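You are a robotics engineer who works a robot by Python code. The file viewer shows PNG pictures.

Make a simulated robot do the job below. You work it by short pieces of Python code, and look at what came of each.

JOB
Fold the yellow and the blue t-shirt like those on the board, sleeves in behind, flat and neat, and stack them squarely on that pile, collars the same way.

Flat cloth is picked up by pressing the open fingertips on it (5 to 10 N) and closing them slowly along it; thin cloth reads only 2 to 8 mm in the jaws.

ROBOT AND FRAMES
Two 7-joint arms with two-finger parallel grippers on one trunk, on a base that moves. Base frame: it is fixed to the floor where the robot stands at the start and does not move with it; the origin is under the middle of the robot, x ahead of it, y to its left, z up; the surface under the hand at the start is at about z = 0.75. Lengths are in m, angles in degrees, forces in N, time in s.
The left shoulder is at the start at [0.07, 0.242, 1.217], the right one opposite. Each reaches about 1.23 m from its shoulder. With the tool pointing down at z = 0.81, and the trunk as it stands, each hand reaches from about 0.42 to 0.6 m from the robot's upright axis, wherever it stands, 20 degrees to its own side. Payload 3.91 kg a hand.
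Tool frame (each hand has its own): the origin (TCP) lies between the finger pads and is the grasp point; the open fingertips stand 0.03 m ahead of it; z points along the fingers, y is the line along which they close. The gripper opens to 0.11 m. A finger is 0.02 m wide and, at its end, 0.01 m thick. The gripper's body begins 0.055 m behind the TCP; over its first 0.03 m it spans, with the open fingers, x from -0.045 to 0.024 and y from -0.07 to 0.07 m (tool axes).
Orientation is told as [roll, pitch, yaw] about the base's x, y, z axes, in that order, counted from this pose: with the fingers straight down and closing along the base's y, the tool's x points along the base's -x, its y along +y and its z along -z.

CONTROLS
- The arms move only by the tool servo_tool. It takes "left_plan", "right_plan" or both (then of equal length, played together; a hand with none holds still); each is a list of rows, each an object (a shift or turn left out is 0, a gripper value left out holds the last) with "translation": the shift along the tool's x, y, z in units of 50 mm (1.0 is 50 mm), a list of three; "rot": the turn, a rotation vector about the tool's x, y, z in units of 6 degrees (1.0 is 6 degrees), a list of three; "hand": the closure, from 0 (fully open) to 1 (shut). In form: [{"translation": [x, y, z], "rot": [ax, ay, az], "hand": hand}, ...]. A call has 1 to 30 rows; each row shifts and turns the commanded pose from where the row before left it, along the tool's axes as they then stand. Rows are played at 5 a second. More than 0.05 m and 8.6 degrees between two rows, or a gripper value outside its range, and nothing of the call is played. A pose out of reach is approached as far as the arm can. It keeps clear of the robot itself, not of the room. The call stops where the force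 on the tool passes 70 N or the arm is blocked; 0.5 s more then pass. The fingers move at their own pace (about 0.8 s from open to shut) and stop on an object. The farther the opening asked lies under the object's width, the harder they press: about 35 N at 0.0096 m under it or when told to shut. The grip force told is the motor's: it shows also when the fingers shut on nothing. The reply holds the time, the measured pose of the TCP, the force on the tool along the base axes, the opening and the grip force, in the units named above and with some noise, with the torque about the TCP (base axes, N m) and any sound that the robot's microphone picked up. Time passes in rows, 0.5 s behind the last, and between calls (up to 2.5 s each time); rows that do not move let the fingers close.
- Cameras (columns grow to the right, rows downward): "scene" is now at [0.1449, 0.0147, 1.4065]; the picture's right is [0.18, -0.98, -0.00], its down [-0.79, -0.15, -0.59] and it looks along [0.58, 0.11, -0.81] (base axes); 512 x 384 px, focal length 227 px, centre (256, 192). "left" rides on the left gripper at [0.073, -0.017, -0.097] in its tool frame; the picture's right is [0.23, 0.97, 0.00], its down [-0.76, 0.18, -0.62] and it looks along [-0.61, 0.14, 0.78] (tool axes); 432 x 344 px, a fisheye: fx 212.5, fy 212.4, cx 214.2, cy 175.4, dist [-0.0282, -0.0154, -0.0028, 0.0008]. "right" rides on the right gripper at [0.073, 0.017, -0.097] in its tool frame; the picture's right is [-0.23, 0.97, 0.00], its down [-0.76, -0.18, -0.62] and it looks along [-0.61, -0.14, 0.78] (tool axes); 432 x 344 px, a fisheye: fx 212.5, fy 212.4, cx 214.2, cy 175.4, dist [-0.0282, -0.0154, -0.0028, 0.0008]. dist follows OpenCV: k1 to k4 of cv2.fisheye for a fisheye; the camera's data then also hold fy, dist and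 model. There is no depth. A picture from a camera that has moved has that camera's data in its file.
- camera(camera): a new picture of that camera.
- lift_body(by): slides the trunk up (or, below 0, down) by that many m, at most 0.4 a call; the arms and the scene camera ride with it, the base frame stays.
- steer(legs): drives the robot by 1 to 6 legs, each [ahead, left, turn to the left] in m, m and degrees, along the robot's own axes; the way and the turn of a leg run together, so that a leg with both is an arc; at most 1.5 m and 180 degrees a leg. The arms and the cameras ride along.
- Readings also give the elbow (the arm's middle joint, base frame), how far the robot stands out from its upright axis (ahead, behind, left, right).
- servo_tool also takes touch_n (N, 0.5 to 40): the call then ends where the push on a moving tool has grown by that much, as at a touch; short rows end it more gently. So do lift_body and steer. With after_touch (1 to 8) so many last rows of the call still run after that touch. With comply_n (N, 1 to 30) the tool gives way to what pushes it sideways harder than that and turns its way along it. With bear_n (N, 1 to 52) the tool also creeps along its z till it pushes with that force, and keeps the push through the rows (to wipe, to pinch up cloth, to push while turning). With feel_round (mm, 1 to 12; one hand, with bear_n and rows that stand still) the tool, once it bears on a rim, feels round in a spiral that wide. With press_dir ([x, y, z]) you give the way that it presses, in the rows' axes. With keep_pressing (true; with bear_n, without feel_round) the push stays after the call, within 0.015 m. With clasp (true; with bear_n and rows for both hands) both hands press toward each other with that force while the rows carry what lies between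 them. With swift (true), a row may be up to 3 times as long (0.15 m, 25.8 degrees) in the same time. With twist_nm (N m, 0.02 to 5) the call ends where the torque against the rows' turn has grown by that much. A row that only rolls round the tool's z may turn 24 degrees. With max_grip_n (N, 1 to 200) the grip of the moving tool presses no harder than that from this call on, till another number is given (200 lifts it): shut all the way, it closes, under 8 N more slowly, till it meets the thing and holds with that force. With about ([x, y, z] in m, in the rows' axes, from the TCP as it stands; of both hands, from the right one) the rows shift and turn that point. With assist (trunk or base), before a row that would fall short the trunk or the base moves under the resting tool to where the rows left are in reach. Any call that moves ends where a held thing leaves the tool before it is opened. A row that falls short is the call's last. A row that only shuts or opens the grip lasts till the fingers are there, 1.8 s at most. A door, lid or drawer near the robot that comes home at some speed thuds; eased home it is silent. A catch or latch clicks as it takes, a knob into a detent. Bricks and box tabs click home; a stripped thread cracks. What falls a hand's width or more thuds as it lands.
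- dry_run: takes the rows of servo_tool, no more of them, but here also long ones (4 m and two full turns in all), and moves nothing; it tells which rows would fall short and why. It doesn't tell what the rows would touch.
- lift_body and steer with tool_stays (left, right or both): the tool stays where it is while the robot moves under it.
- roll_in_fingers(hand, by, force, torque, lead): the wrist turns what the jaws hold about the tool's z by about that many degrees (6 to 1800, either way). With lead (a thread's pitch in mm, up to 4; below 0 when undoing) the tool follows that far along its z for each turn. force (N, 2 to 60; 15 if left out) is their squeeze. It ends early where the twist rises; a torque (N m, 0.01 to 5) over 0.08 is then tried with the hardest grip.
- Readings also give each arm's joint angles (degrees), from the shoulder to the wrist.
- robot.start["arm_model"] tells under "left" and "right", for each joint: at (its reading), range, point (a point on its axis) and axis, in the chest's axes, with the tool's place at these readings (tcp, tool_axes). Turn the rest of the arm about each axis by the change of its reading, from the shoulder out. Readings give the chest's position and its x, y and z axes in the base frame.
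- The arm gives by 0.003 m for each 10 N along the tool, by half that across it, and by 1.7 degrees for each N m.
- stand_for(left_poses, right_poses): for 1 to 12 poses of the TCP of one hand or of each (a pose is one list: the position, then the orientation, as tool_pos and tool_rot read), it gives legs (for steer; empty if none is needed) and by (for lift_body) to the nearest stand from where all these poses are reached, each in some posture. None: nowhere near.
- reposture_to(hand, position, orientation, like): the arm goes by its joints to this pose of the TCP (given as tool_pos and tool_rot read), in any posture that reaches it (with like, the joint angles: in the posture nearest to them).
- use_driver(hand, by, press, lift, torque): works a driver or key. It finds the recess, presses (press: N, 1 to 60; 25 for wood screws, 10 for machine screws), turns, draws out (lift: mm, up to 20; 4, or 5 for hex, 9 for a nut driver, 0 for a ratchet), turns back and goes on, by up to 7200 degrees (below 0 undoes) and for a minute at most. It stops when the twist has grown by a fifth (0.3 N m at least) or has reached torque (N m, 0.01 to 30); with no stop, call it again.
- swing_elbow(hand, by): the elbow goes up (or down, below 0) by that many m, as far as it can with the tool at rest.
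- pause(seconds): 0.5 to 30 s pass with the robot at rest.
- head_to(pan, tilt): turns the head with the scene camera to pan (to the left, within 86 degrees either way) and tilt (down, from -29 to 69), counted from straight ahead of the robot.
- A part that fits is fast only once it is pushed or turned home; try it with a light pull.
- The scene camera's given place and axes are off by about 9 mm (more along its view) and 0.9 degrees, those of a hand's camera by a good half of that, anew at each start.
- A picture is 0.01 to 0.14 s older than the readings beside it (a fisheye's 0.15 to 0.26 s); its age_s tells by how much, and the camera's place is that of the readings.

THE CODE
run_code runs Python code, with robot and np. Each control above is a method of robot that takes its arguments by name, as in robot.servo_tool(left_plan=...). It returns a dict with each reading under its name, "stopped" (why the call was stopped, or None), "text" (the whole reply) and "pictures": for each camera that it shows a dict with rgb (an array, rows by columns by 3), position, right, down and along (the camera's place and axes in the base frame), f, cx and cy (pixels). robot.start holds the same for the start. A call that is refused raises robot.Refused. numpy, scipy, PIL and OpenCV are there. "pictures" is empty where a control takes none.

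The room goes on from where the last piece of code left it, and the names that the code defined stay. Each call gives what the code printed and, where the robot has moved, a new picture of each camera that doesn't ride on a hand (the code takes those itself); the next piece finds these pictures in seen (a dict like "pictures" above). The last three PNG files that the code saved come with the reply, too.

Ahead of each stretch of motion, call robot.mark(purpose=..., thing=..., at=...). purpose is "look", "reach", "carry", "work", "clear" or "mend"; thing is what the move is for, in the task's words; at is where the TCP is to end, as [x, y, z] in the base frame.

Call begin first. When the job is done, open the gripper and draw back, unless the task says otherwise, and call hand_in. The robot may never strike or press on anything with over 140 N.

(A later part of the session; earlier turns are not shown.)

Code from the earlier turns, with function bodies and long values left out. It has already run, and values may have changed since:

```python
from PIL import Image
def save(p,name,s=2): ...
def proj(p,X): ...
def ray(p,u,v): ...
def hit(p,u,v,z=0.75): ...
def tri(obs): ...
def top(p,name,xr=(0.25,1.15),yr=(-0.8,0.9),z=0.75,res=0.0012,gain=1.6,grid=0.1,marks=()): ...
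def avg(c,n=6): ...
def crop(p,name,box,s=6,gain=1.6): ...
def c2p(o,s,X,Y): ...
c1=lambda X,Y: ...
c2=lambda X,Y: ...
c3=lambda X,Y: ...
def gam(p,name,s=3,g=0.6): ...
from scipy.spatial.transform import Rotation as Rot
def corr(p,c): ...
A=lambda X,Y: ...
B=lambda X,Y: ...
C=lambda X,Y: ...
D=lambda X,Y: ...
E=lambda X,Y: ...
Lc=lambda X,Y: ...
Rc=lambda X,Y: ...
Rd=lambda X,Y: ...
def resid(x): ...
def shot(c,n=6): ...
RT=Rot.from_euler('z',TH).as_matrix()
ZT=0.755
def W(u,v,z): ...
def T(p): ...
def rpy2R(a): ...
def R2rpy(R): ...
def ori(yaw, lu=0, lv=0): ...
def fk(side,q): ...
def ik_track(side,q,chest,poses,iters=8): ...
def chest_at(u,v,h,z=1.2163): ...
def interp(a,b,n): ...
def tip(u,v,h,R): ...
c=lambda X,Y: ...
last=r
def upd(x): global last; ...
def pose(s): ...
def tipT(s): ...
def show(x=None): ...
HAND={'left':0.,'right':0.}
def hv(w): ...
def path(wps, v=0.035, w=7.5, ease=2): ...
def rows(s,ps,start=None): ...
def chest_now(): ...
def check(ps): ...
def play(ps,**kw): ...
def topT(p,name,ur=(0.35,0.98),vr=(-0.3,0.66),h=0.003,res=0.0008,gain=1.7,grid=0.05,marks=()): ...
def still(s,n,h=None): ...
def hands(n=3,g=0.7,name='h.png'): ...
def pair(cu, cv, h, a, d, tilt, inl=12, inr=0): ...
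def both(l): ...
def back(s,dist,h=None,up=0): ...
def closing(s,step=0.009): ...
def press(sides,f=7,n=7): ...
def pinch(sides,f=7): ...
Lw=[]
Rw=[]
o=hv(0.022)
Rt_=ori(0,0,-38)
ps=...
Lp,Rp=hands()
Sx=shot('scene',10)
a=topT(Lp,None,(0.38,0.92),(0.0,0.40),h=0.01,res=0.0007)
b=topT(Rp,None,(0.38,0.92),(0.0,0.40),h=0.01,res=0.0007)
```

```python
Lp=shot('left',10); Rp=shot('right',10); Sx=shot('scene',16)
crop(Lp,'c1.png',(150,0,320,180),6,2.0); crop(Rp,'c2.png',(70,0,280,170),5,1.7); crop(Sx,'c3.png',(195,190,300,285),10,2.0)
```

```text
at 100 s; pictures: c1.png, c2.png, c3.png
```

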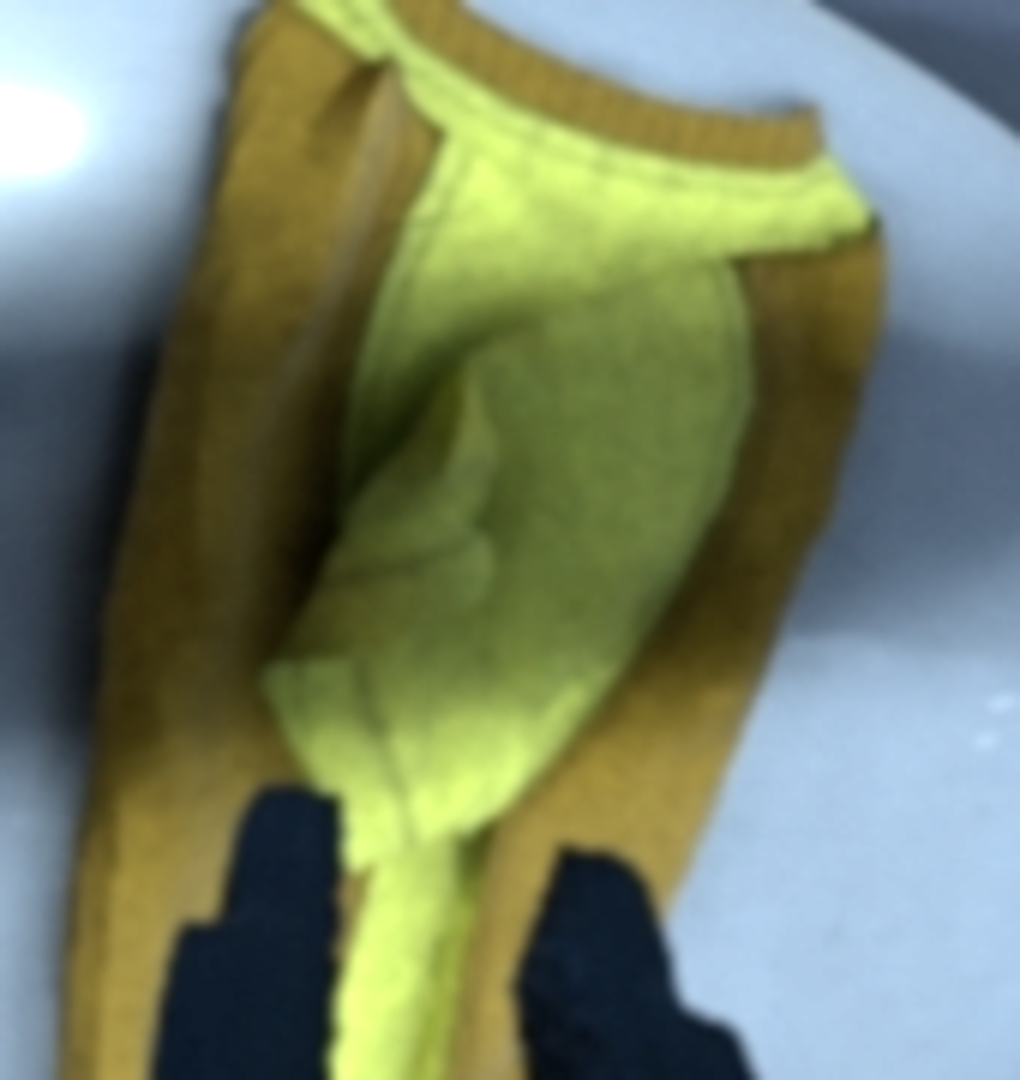

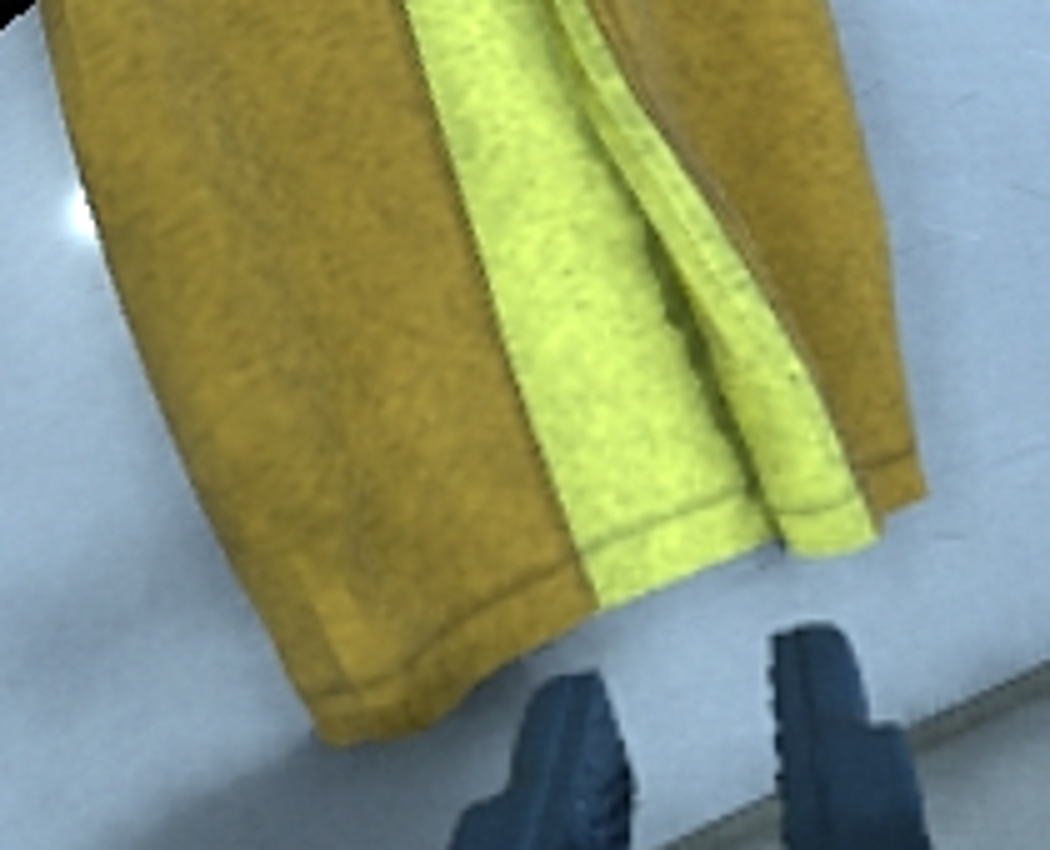

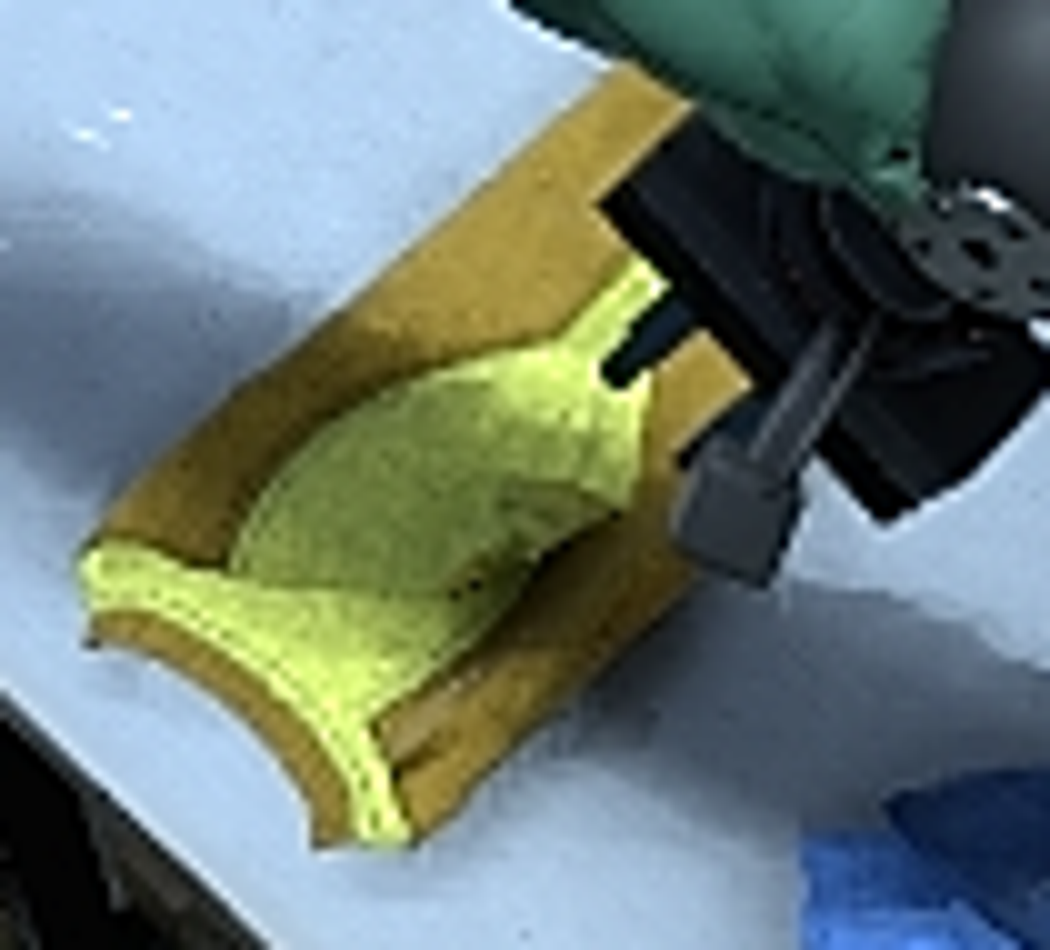

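```python
l_=lambda X,Y:(Lp,*c2p((150,0),6,X,Y)); s_=lambda X,Y:(Sx,*c2p((195,190),10,X,Y)); r_=lambda X,Y:(Rp,*c2p((70,0),5,X,Y))
for n,o in [('tip',[l_(490,575),s_(510,487)]),('cuffkink',[l_(265,675),s_(630,505)]),('shB',[l_(735,258),s_(228,567)]),('collarB',[l_(815,105),s_(90,645)]),('foldBtop',[l_(875,218),s_(85,555)]),('shA',[l_(445,130),s_(375,718)]),('ridgeA',[l_(388,62),s_(395,775)]),('pitB',[l_(490,825),s_(560,343)]),('kink2',[l_(470,345),s_(455,600)])]:
    X,e=tri(o); print(n,(T(X)-[0,0,ZT]).round(3),e)
for n,xy in [('hemB',(927,495)),('fbEdge',(878,540)),('fbApex',(785,550)),('flapA',(600,608)),('A',(325,742))]:
    print(n,[T(hit(*r_(*xy),ZT+h))[:2].round(3) for h in (0.0,0.01,0.02)])
```

```text
tip [0.528 0.144 0.045] [array([-0.2, -0.4]), array([ 0. , -0.1])]
cuffkink [0.566 0.125 0.008] [array([0.4, 0.6]), array([0. , 0.2])]
shB [0.458 0.208 0.013] [array([0.5, 0.5]), array([0. , 0.3])]
collarB [0.412 0.226 0.004] [array([0.2, 0.2]), array([0. , 0.1])]
foldBtop [0.432 0.253 0.007] [array([-0., -0.]), array([ 0., -0.])]
shA [0.45  0.131 0.017] [array([0.5, 0.2]), array([0.1, 0.2])]
ridgeA [0.44  0.113 0.02 ] [array([-1.1, -0.3]), array([-0.2, -0.3])]
pitB [0.6   0.187 0.014] [array([ 0.1, -0.3]), array([ 0.1, -0.1])]
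kink2 [0.488 0.131 0.039] [array([-0.4, -0.3]), array([-0. , -0.2])]
hemB [array([0.857, 0.271]), array([0.853, 0.264]), array([0.849, 0.257])]
fbEdge [array([0.865, 0.252]), array([0.86 , 0.246]), array([0.856, 0.239])]
fbApex [array([0.858, 0.223]), array([0.853, 0.218]), array([0.849, 0.213])]
flapA [array([0.853, 0.17 ]), array([0.849, 0.167]), array([0.845, 0.164])]
A [array([0.855, 0.095]), array([0.851, 0.096]), array([0.847, 0.096])]
at 100 s; pictures: none, as the robot has not moved
```

```python
o=hv(0.036); RLh=ori(-90,0,18); RRh=ori(-90,0,-18)
ps=path({'left':[(*tip(.53,.17,.10,ori(-55,0,-10)),hv(.03)),tip(.523,.185,.045,ori(-88,0,-3)),tip(.523,.175,.021,ori(-90)),tip(.523,.14,.021,ori(-90)),tip(.523,.108,.026,ori(-90)),tip(.535,.105,.09,ori(-90))],
 'right':[(*tip(.828,.13,.105,ori(-55,0,-22)),o),tip(.83,.122,.095,ori(-85,0,-18)),tip(.832,.12,.09,RRh),tip(.833,.12,.085,RRh),tip(.834,.12,.08,RRh),tip(.835,.12,.07,RRh)]},v=[.03,.03,.012,.012,.012,.025])
check(ps)
robot.mark(purpose='work',thing='smooth the sleeve of the yellow t-shirt flat',at=tip(.523,.108,.026,ori(-90))[0].tolist())
play(ps); show(); Lp,Rp=hands()
Sx=shot('scene',10); crop(Sx,'c3.png',(195,170,320,285),8,2.0)
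```

```text
left 25 rows; elbow min [0.23 0.44 1.21] max [0.39 0.52 1.25] q [  97.   47. -118.  130.   78.  -69.  -28.] err 0.0002
right 25 rows; elbow min [ 0.75 -0.45  1.03] max [ 0.77 -0.44  1.07] q [  68.   24.  -79.   89. -108.   74.   -5.] err 0.0002
every row is in reach
t 105.5 stopped None base [0.0602, -0.2554, 15.0] chest z 1.2159
  left tip [0.5351 0.1048 0.0898] rot [0.2, -0.2, -97.0] F [0.0, 0.0, 0.2] w 0.029 gf 0.1 elbowT [0.28 0.5  1.25] q [98, 47, -118, 132, 78, -70, -26]
  right tip [0.8357 0.12   0.0698] rot [0.2, 17.9, -96.8] F [0.3, -0.2, 0.5] w 0.0343 gf 0.1 elbowT [ 0.76 -0.45  1.04] q [68, 25, -79, 91, -109, 74, -4]
  >> ["left joints allow a turn about the tool's z of: [140.0, -200.0]", "right joints allow a turn about the tool's z of: [210.0, -170.0]"]
at 105 s; pictures: scene, h.png, c3.png
```

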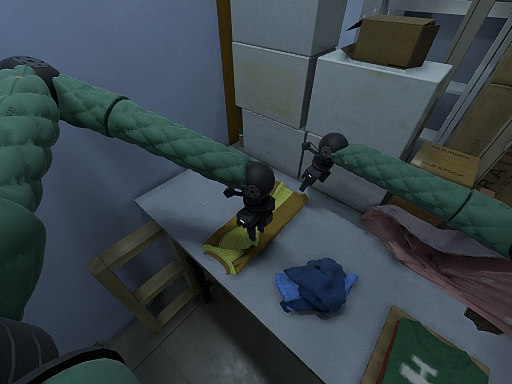

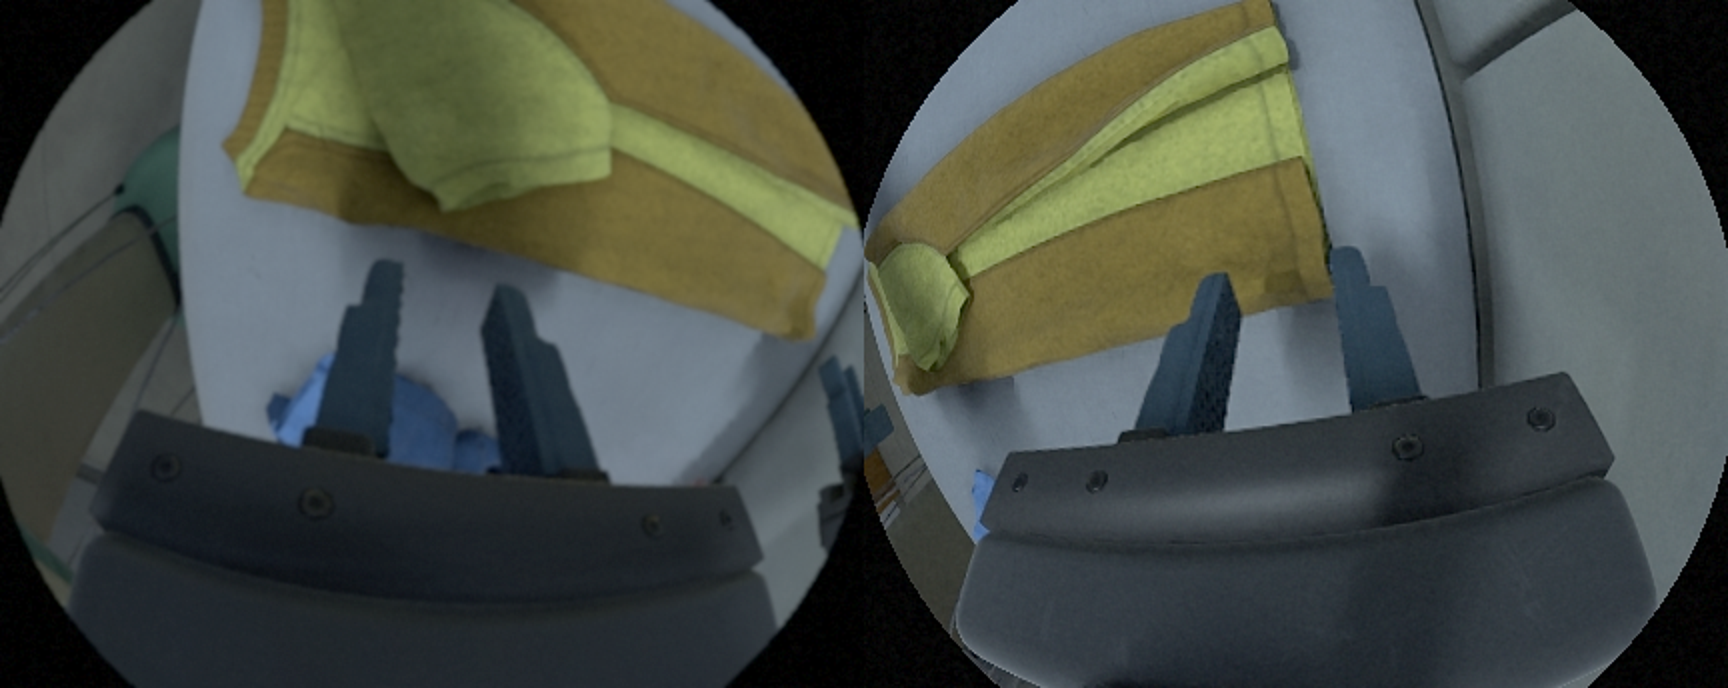

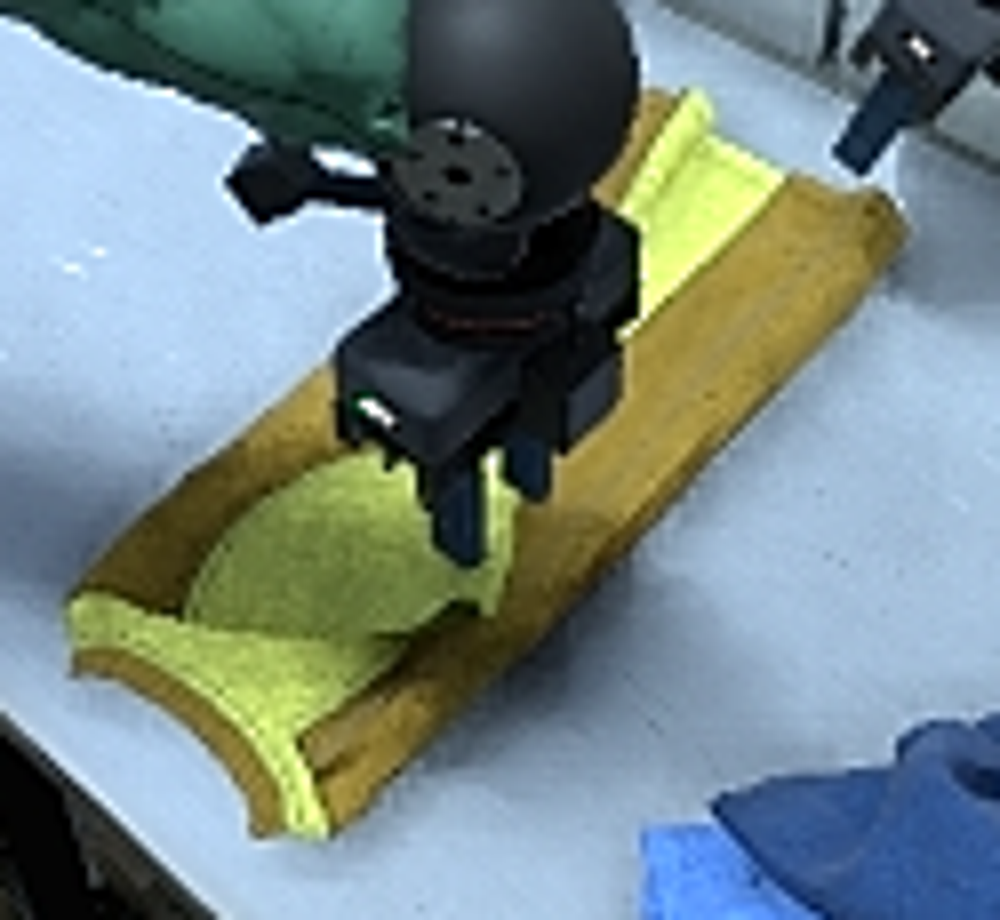

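```python
Rp=shot('right',8)
r_=lambda X,Y:(Rp,*c2p((0,0),2,X-864,Y)); s_=lambda X,Y:(Sx,*c2p((195,170),8,X,Y))
for n,o in [('fbEdge',[r_(1279,28),s_(697,88)]),('flapA',[r_(1302,157),s_(790,175)]),('Acorner',[r_(1330,295),s_(905,232)])]:
    X,e=tri(o); print(n,(T(X)-[0,0,ZT]).round(3),e)
topT(Rp,'t2.png',(0.70,0.90),(0.05,0.30),h=0.004,res=0.00025,grid=0.025)
```

```text
fbEdge [0.851 0.231 0.028] [array([-1. , -2.1]), array([0.4, 0.4])]
flapA [0.847 0.166 0.009] [array([-1.1, -1.6]), array([0.4, 0.1])]
Acorner [0.847 0.097 0.014] [array([-1.5, -1.6]), array([ 0.5, -0. ])]
at 105 s; pictures: t2.png
```

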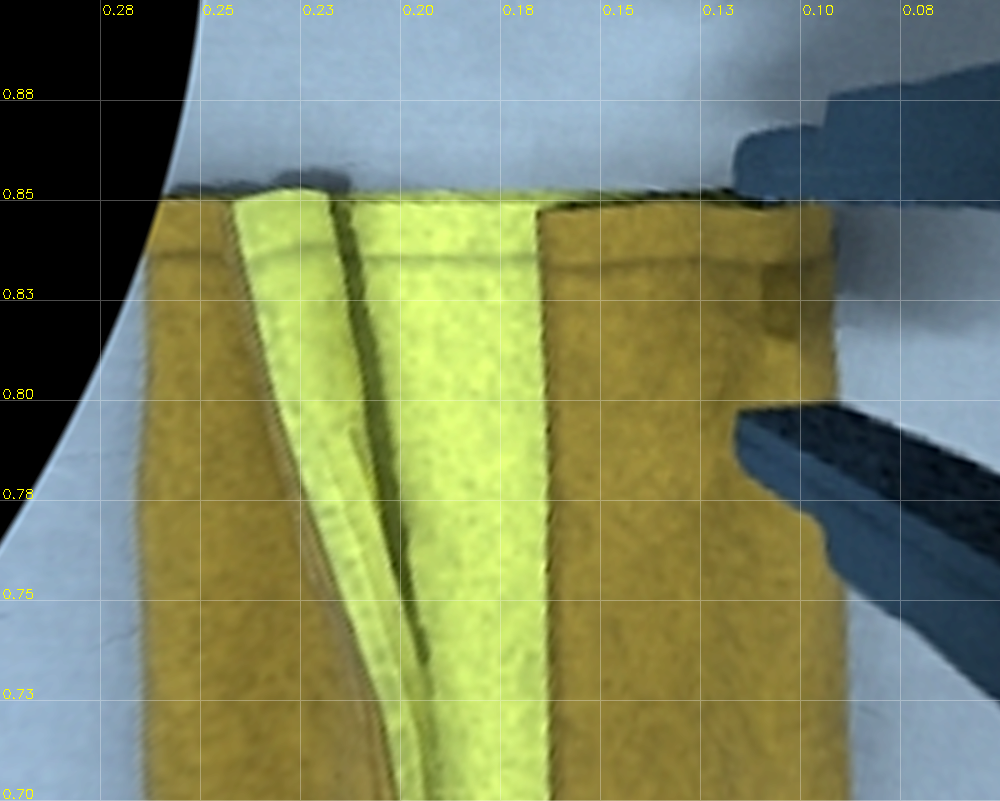

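```python
ps=path({'left':[tip(.70,.22,.10,ori(-90,0,10)),tip(.815,.275,.05,RLh),tip(.826,.262,.018,RLh),tip(.826,.228,.013,RLh),tip(.826,.195,.013,RLh),tip(.83,.205,.04,RLh),(*tip(.835,.236,.03,RLh),hv(.036))],
 'right':[tip(.835,.108,.06,RRh),tip(.835,.098,.05,RRh),tip(.835,.095,.045,RRh),tip(.835,.095,.04,RRh),tip(.835,.095,.037,RRh),tip(.835,.10,.034,RRh),tip(.835,.118,.03,RRh)]},v=[.04,.035,.015,.012,.012,.015,.015])
check(ps)
robot.mark(purpose='work',thing='smooth the hem corner of the yellow t-shirt flat',at=ps['left'][-1][0].tolist())
play(ps); show(); Lp,Rp=hands()
a=topT(Lp,None,(0.70,0.90),(0.05,0.30),h=0.004,res=0.0004,grid=0.025);b=topT(Rp,None,(0.70,0.90),(0.05,0.30),h=0.004,res=0.0004,grid=0.025); Image.fromarray(np.hstack([a,b])).save('t2.png')
```

```text
left 24 rows; elbow min [0.27 0.43 1.16] max [0.39 0.51 1.25] q [  86.   35. -108.   78.  110.  -64.  -76.] err 0.0002
right 24 rows; elbow min [ 0.75 -0.47  1.02] max [ 0.75 -0.44  1.03] q [  66.   24.  -80.   88. -110.   71.   -6.] err 0.0002
every row is in reach
t 110.8 stopped None base [0.0602, -0.2554, 15.0] chest z 1.2157
  left tip [0.8348 0.2363 0.029 ] rot [-0.3, -18.2, -97.0] F [0.0, 0.1, -0.4] w 0.035 gf 0.0 elbowT [0.38 0.44 1.18] q [86, 36, -108, 80, 109, -64, -75]
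  right tip [0.8349 0.1179 0.0304] rot [0.2, 17.9, -96.9] F [0.1, -0.2, 0.5] w 0.0343 gf 0.1 elbowT [ 0.75 -0.45  1.02] q [66, 25, -80, 90, -111, 72, -5]
  >> ["left joints allow a turn about the tool's z of: [90.0, -260.0]", "right joints allow a turn about the tool's z of: [210.0, -170.0]"]
at 111 s; pictures: scene, h.png, t2.png
```

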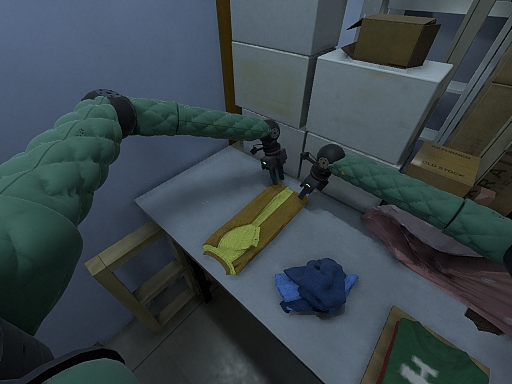

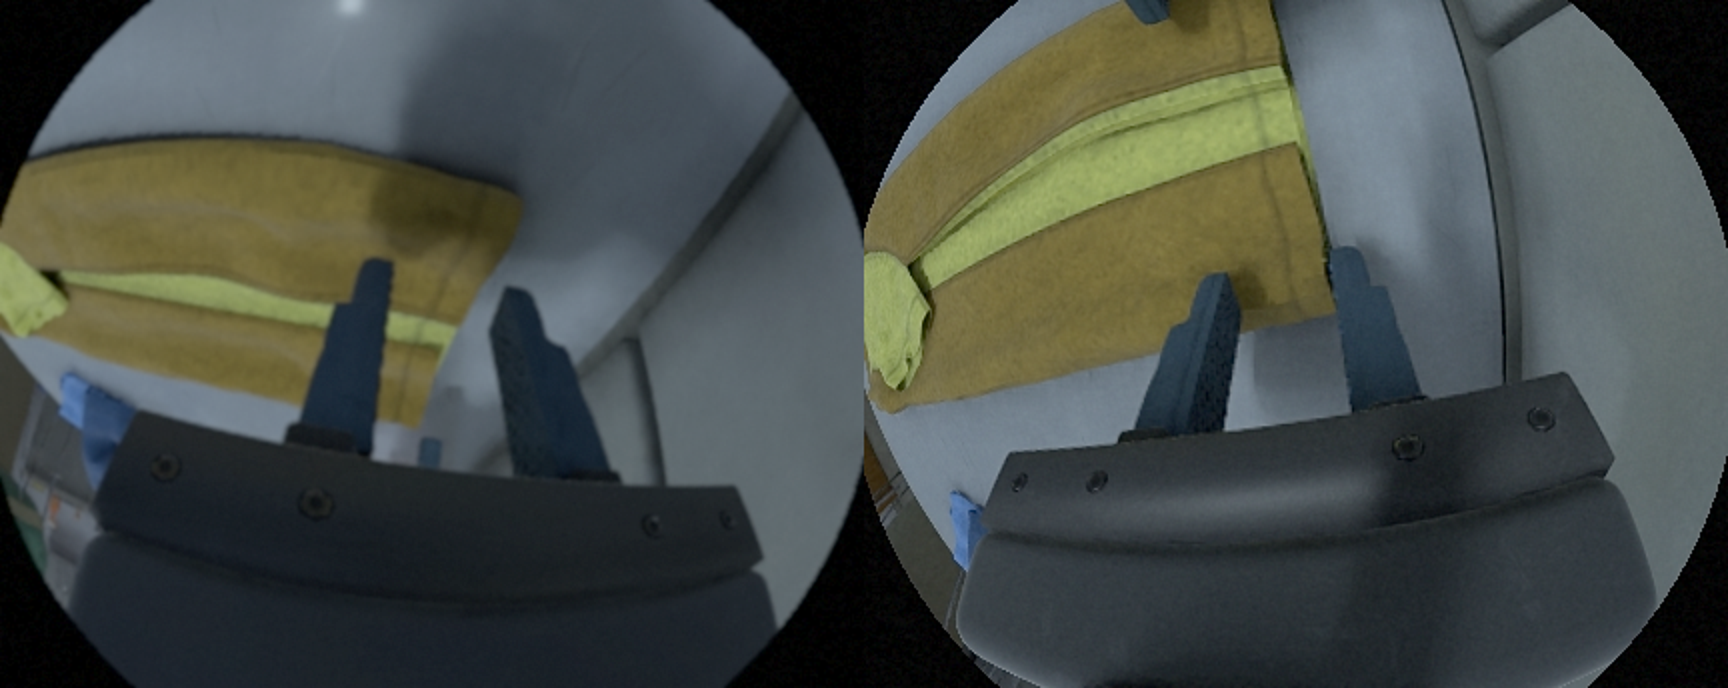

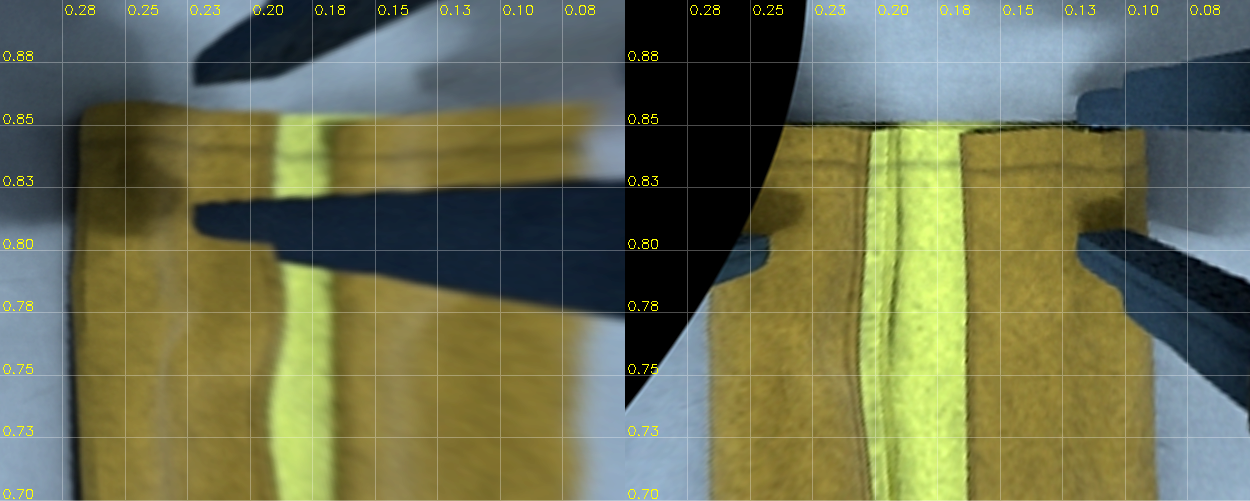

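```python
robot.mark(purpose='reach',thing='the hem of the yellow t-shirt',at=tip(.838,.235,0,RLh)[0].tolist())
play(path({'left':[tip(.839,.236,.005,RLh)],'right':[tip(.838,.122,.005,RRh)]},v=0.015,ease=1))
press(['left','right'])
robot.mark(purpose='work',thing='pinch the hem of the yellow t-shirt',at=pose('left')[0].tolist())
pinch(['left','right']); Lp,Rp=hands()
Sx=shot('scene',10); topT(Sx,'t1.png')
```

```text
t 114.1 stopped None base [0.0602, -0.2554, 15.0] chest z 1.2157
  left tip [0.8389 0.2357 0.0014] rot [-0.1, -17.8, -97.1] F [0.0, 1.3, 7.1] w 0.035 gf 0.1 elbowT [0.39 0.44 1.16] q [84, 35, -108, 78, 108, -63, -76]
  right tip [0.8381 0.1228 0.0022] rot [-0.4, 17.9, -97.2] F [0.3, -1.7, 7.5] w 0.0343 gf 0.2 elbowT [ 0.74 -0.44  1.01] q [65, 24, -80, 87, -111, 70, -6]
  >> ["left joints allow a turn about the tool's z of: [90.0, -260.0]", "right joints allow a turn about the tool's z of: [210.0, -160.0]"]
t 120.6 stopped None base [0.0602, -0.2554, 15.0] chest z 1.2157
  left tip [0.8391 0.2349 0.0017] rot [0.1, -18.0, -97.1] F [-0.2, 1.4, 5.9] w 0.0083 gf 5.0 elbowT [0.38 0.44 1.16] q [84, 35, -107, 78, 108, -63, -76]
  right tip [0.8384 0.1234 0.0022] rot [-0.4, 18.1, -97.2] F [-1.0, 0.8, 8.1] w 0.0066 gf 7.9 elbowT [ 0.74 -0.44  1.01] q [65, 24, -80, 87, -111, 70, -6]
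  >> ["left joints allow a turn about the tool's z of: [90.0, -260.0]", "right joints allow a turn about the tool's z of: [210.0, -160.0]"]
at 121 s; pictures: scene, h.png, t1.png
```

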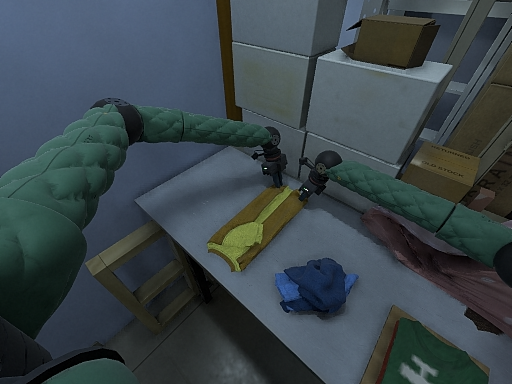

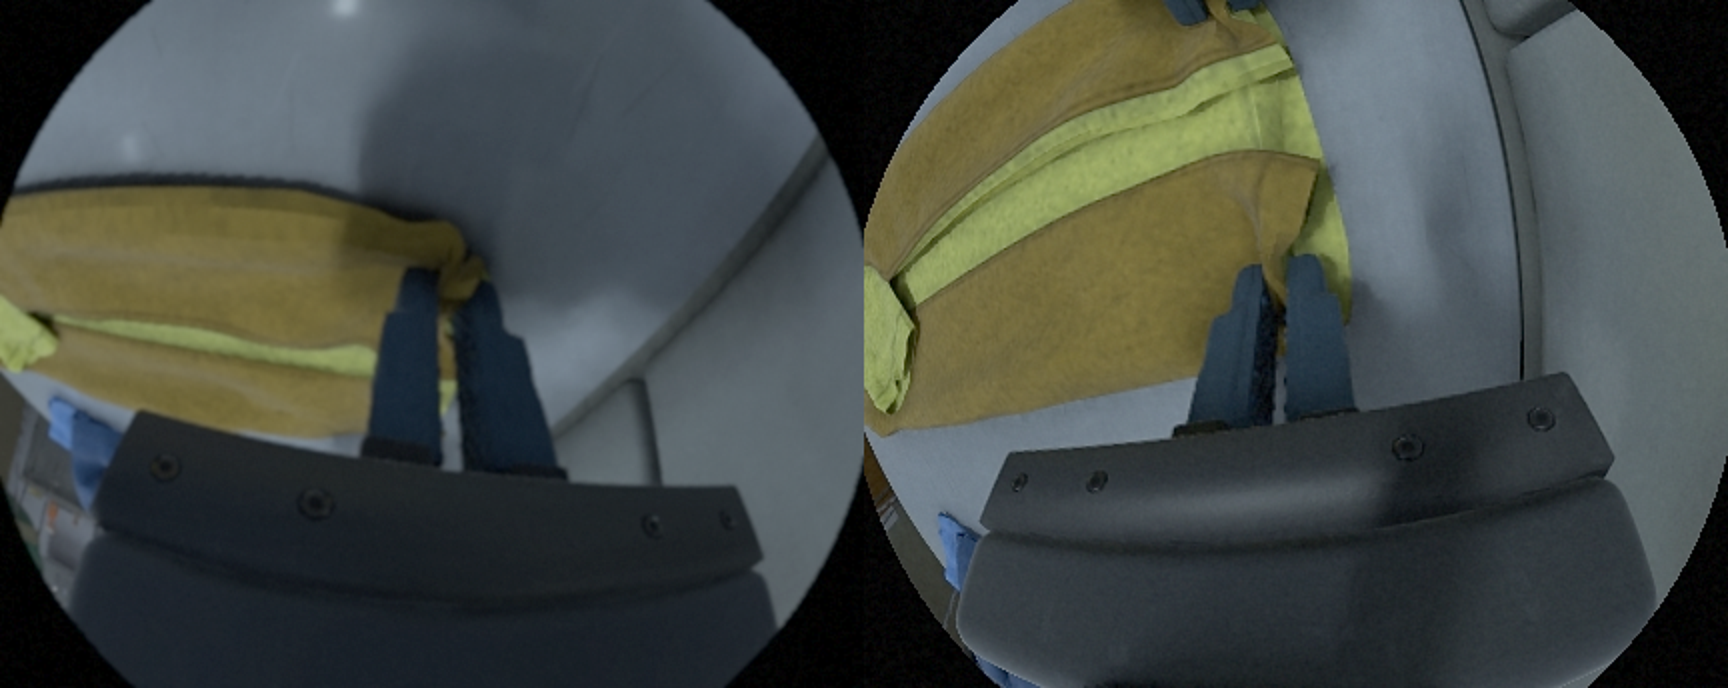

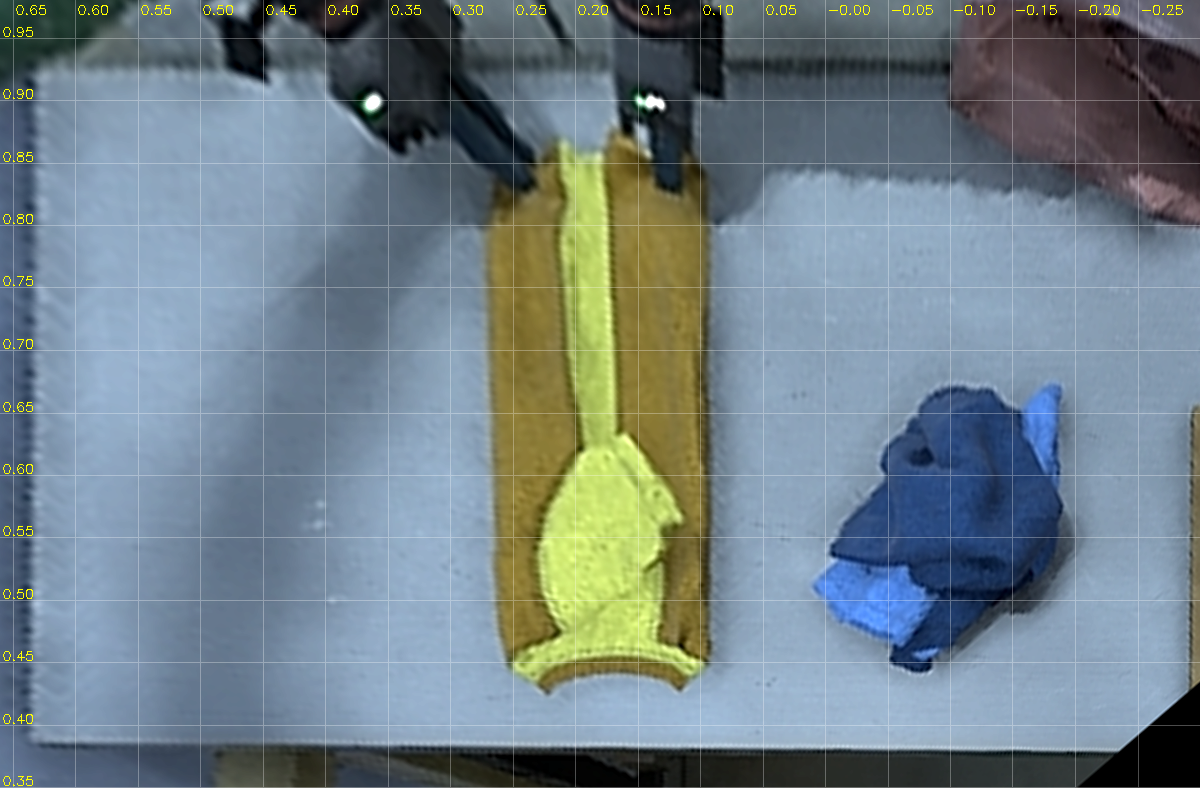

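```python
def hpose(ph,s):
    c_,s_=np.cos(np.radians(ph)),np.sin(np.radians(ph)); t=-38*ph/180
    Rt_=RT@Rot.from_euler('y',t,degrees=True).as_matrix()@RT.T
    return tip(.653+.185*c_,{'left':.236,'right':.121}[s],.162*s_+.026*ph/180,Rt_@{'left':RLh,'right':RRh}[s])
robot.mark(purpose='work',thing='fold the yellow t-shirt in half, hem to collar',at=hpose(180,'left')[0].tolist())
ps=path({s:[hpose(p,s) for p in (15,35,55,75)] for s in ('left','right')},v=0.025); check(ps)
play(ps); show(); Lp,Rp=hands()
Sx=shot('scene',10); crop(Sx,'c3.png',(195,150,330,285),8,2.0)
```

```text
left 12 rows; elbow min [0.21 0.44 1.15] max [0.39 0.53 1.23] q [  95.   56. -106.  110.   97.  -55.  -64.] err 0.0001
right 12 rows; elbow min [ 0.74 -0.45  1.01] max [ 0.77 -0.43  1.08] q [  73.   24.  -82.  112. -124.   84.   16.] err 0.0001
every row is in reach
t 123.5 stopped None base [0.0601, -0.2554, 15.0] chest z 1.2147
  left tip [0.7009 0.2344 0.1636] rot [16.6, -17.3, -101.6] F [0.4, -0.3, -0.4] w 0.004 gf 33.4 elbowT [0.21 0.53 1.24] q [96, 57, -107, 112, 96, -55, -62]
  right tip [0.7006 0.1208 0.1637] rot [16.5, 16.9, -92.3] F [0.4, -0.3, 0.6] w 0.0056 gf 3.8 elbowT [ 0.77 -0.43  1.07] q [73, 24, -82, 113, -124, 85, 17]
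  >> ["left joints allow a turn about the tool's z of: [100.0, -240.0]", "right joints allow a turn about the tool's z of: [190.0, -220.0]"]
at 124 s; pictures: scene, h.png, c3.png
```

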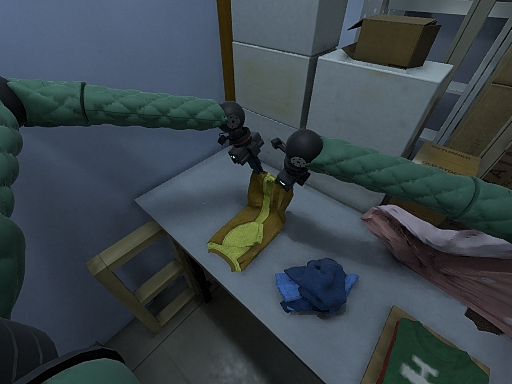

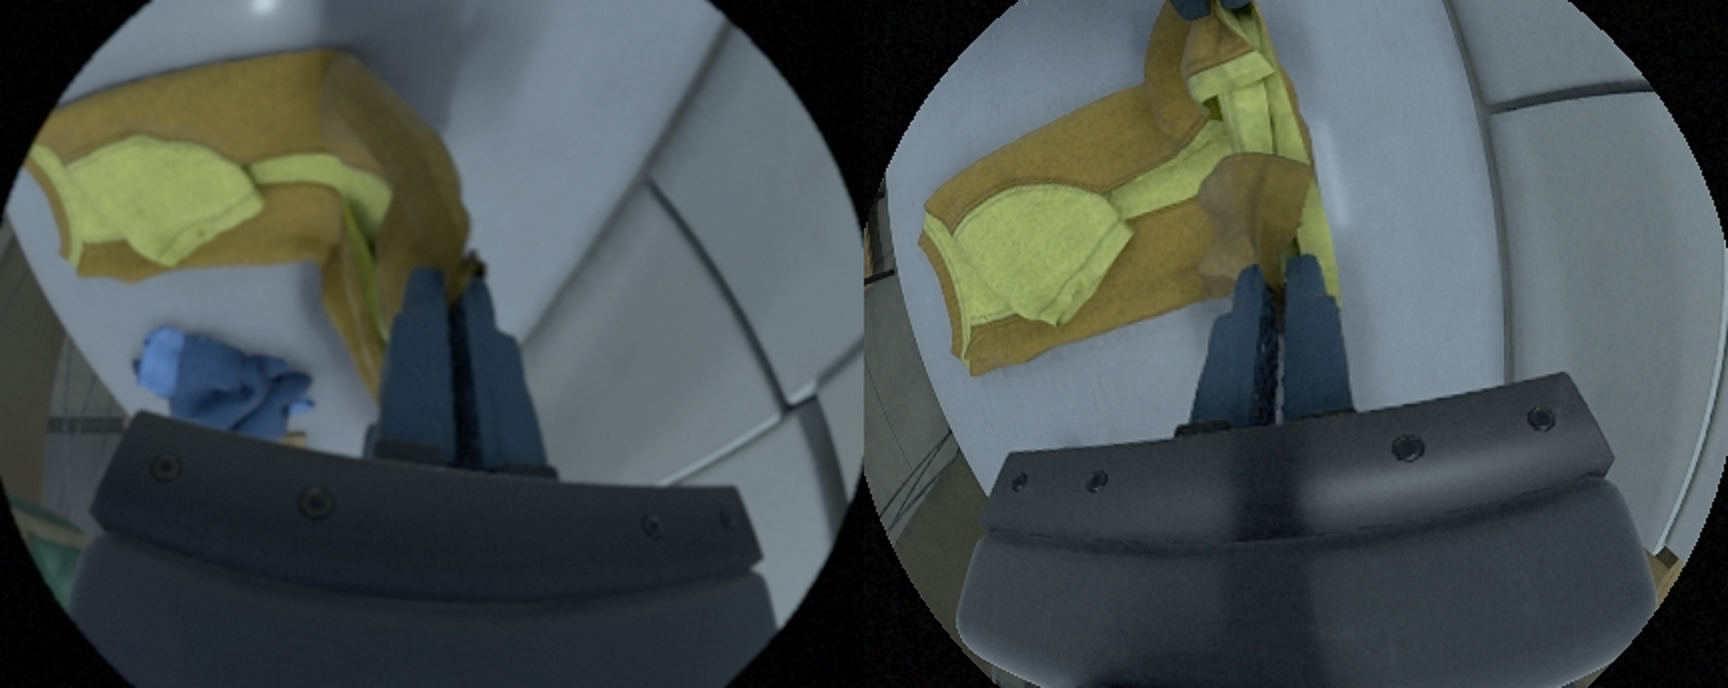

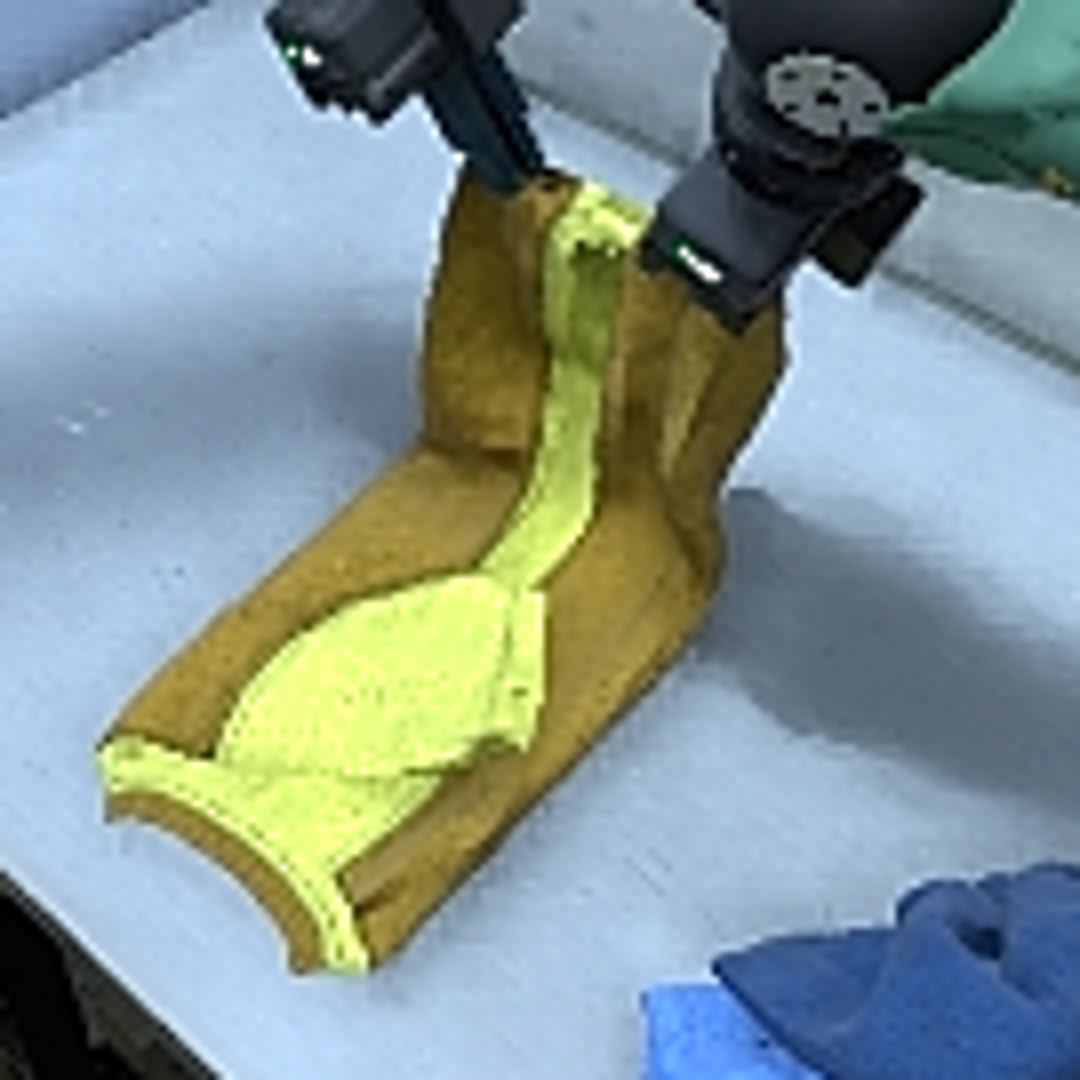

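```python
ps=path({s:[hpose(p,s) for p in (100,125,150,168,180)] for s in ('left','right')},v=0.025); check(ps)
play(ps); show(); Lp,Rp=hands()
Sx=shot('scene',10); crop(Sx,'c3.png',(185,170,320,305),8,2.0)
```

```text
left 15 rows; elbow min [-0.04  0.53  1.18] max [0.2  0.55 1.23] q [  79.   82. -117.  133.   47.  -24.  -50.] err 0.0001
right 15 rows; elbow min [ 0.71 -0.43  0.99] max [ 0.77 -0.28  1.07] q [  67.    6. -107.  122. -158.  103.   42.] err 0.0001
every row is in reach
t 127.4 stopped None base [0.0601, -0.2554, 15.0] chest z 1.2172
  left tip [0.4672 0.2375 0.0265] rot [39.5, -13.8, -108.7] F [0.1, -0.1, -0.1] w 0.0036 gf 32.6 elbowT [-0.04  0.54  1.18] q [77, 82, -115, 134, 46, -24, -50]
  right tip [0.4689 0.1215 0.0255] rot [39.6, 14.1, -85.3] F [0.2, -0.2, 0.8] w 0.0053 gf 3.5 elbowT [ 0.73 -0.22  1.12] q [82, 0, -118, 122, -148, 96, 58]
  >> ["left joints allow a turn about the tool's z of: [130.0, -230.0]", "right joints allow a turn about the tool's z of: [130.0, -110.0]"]
at 127 s; pictures: scene, h.png, c3.png
```

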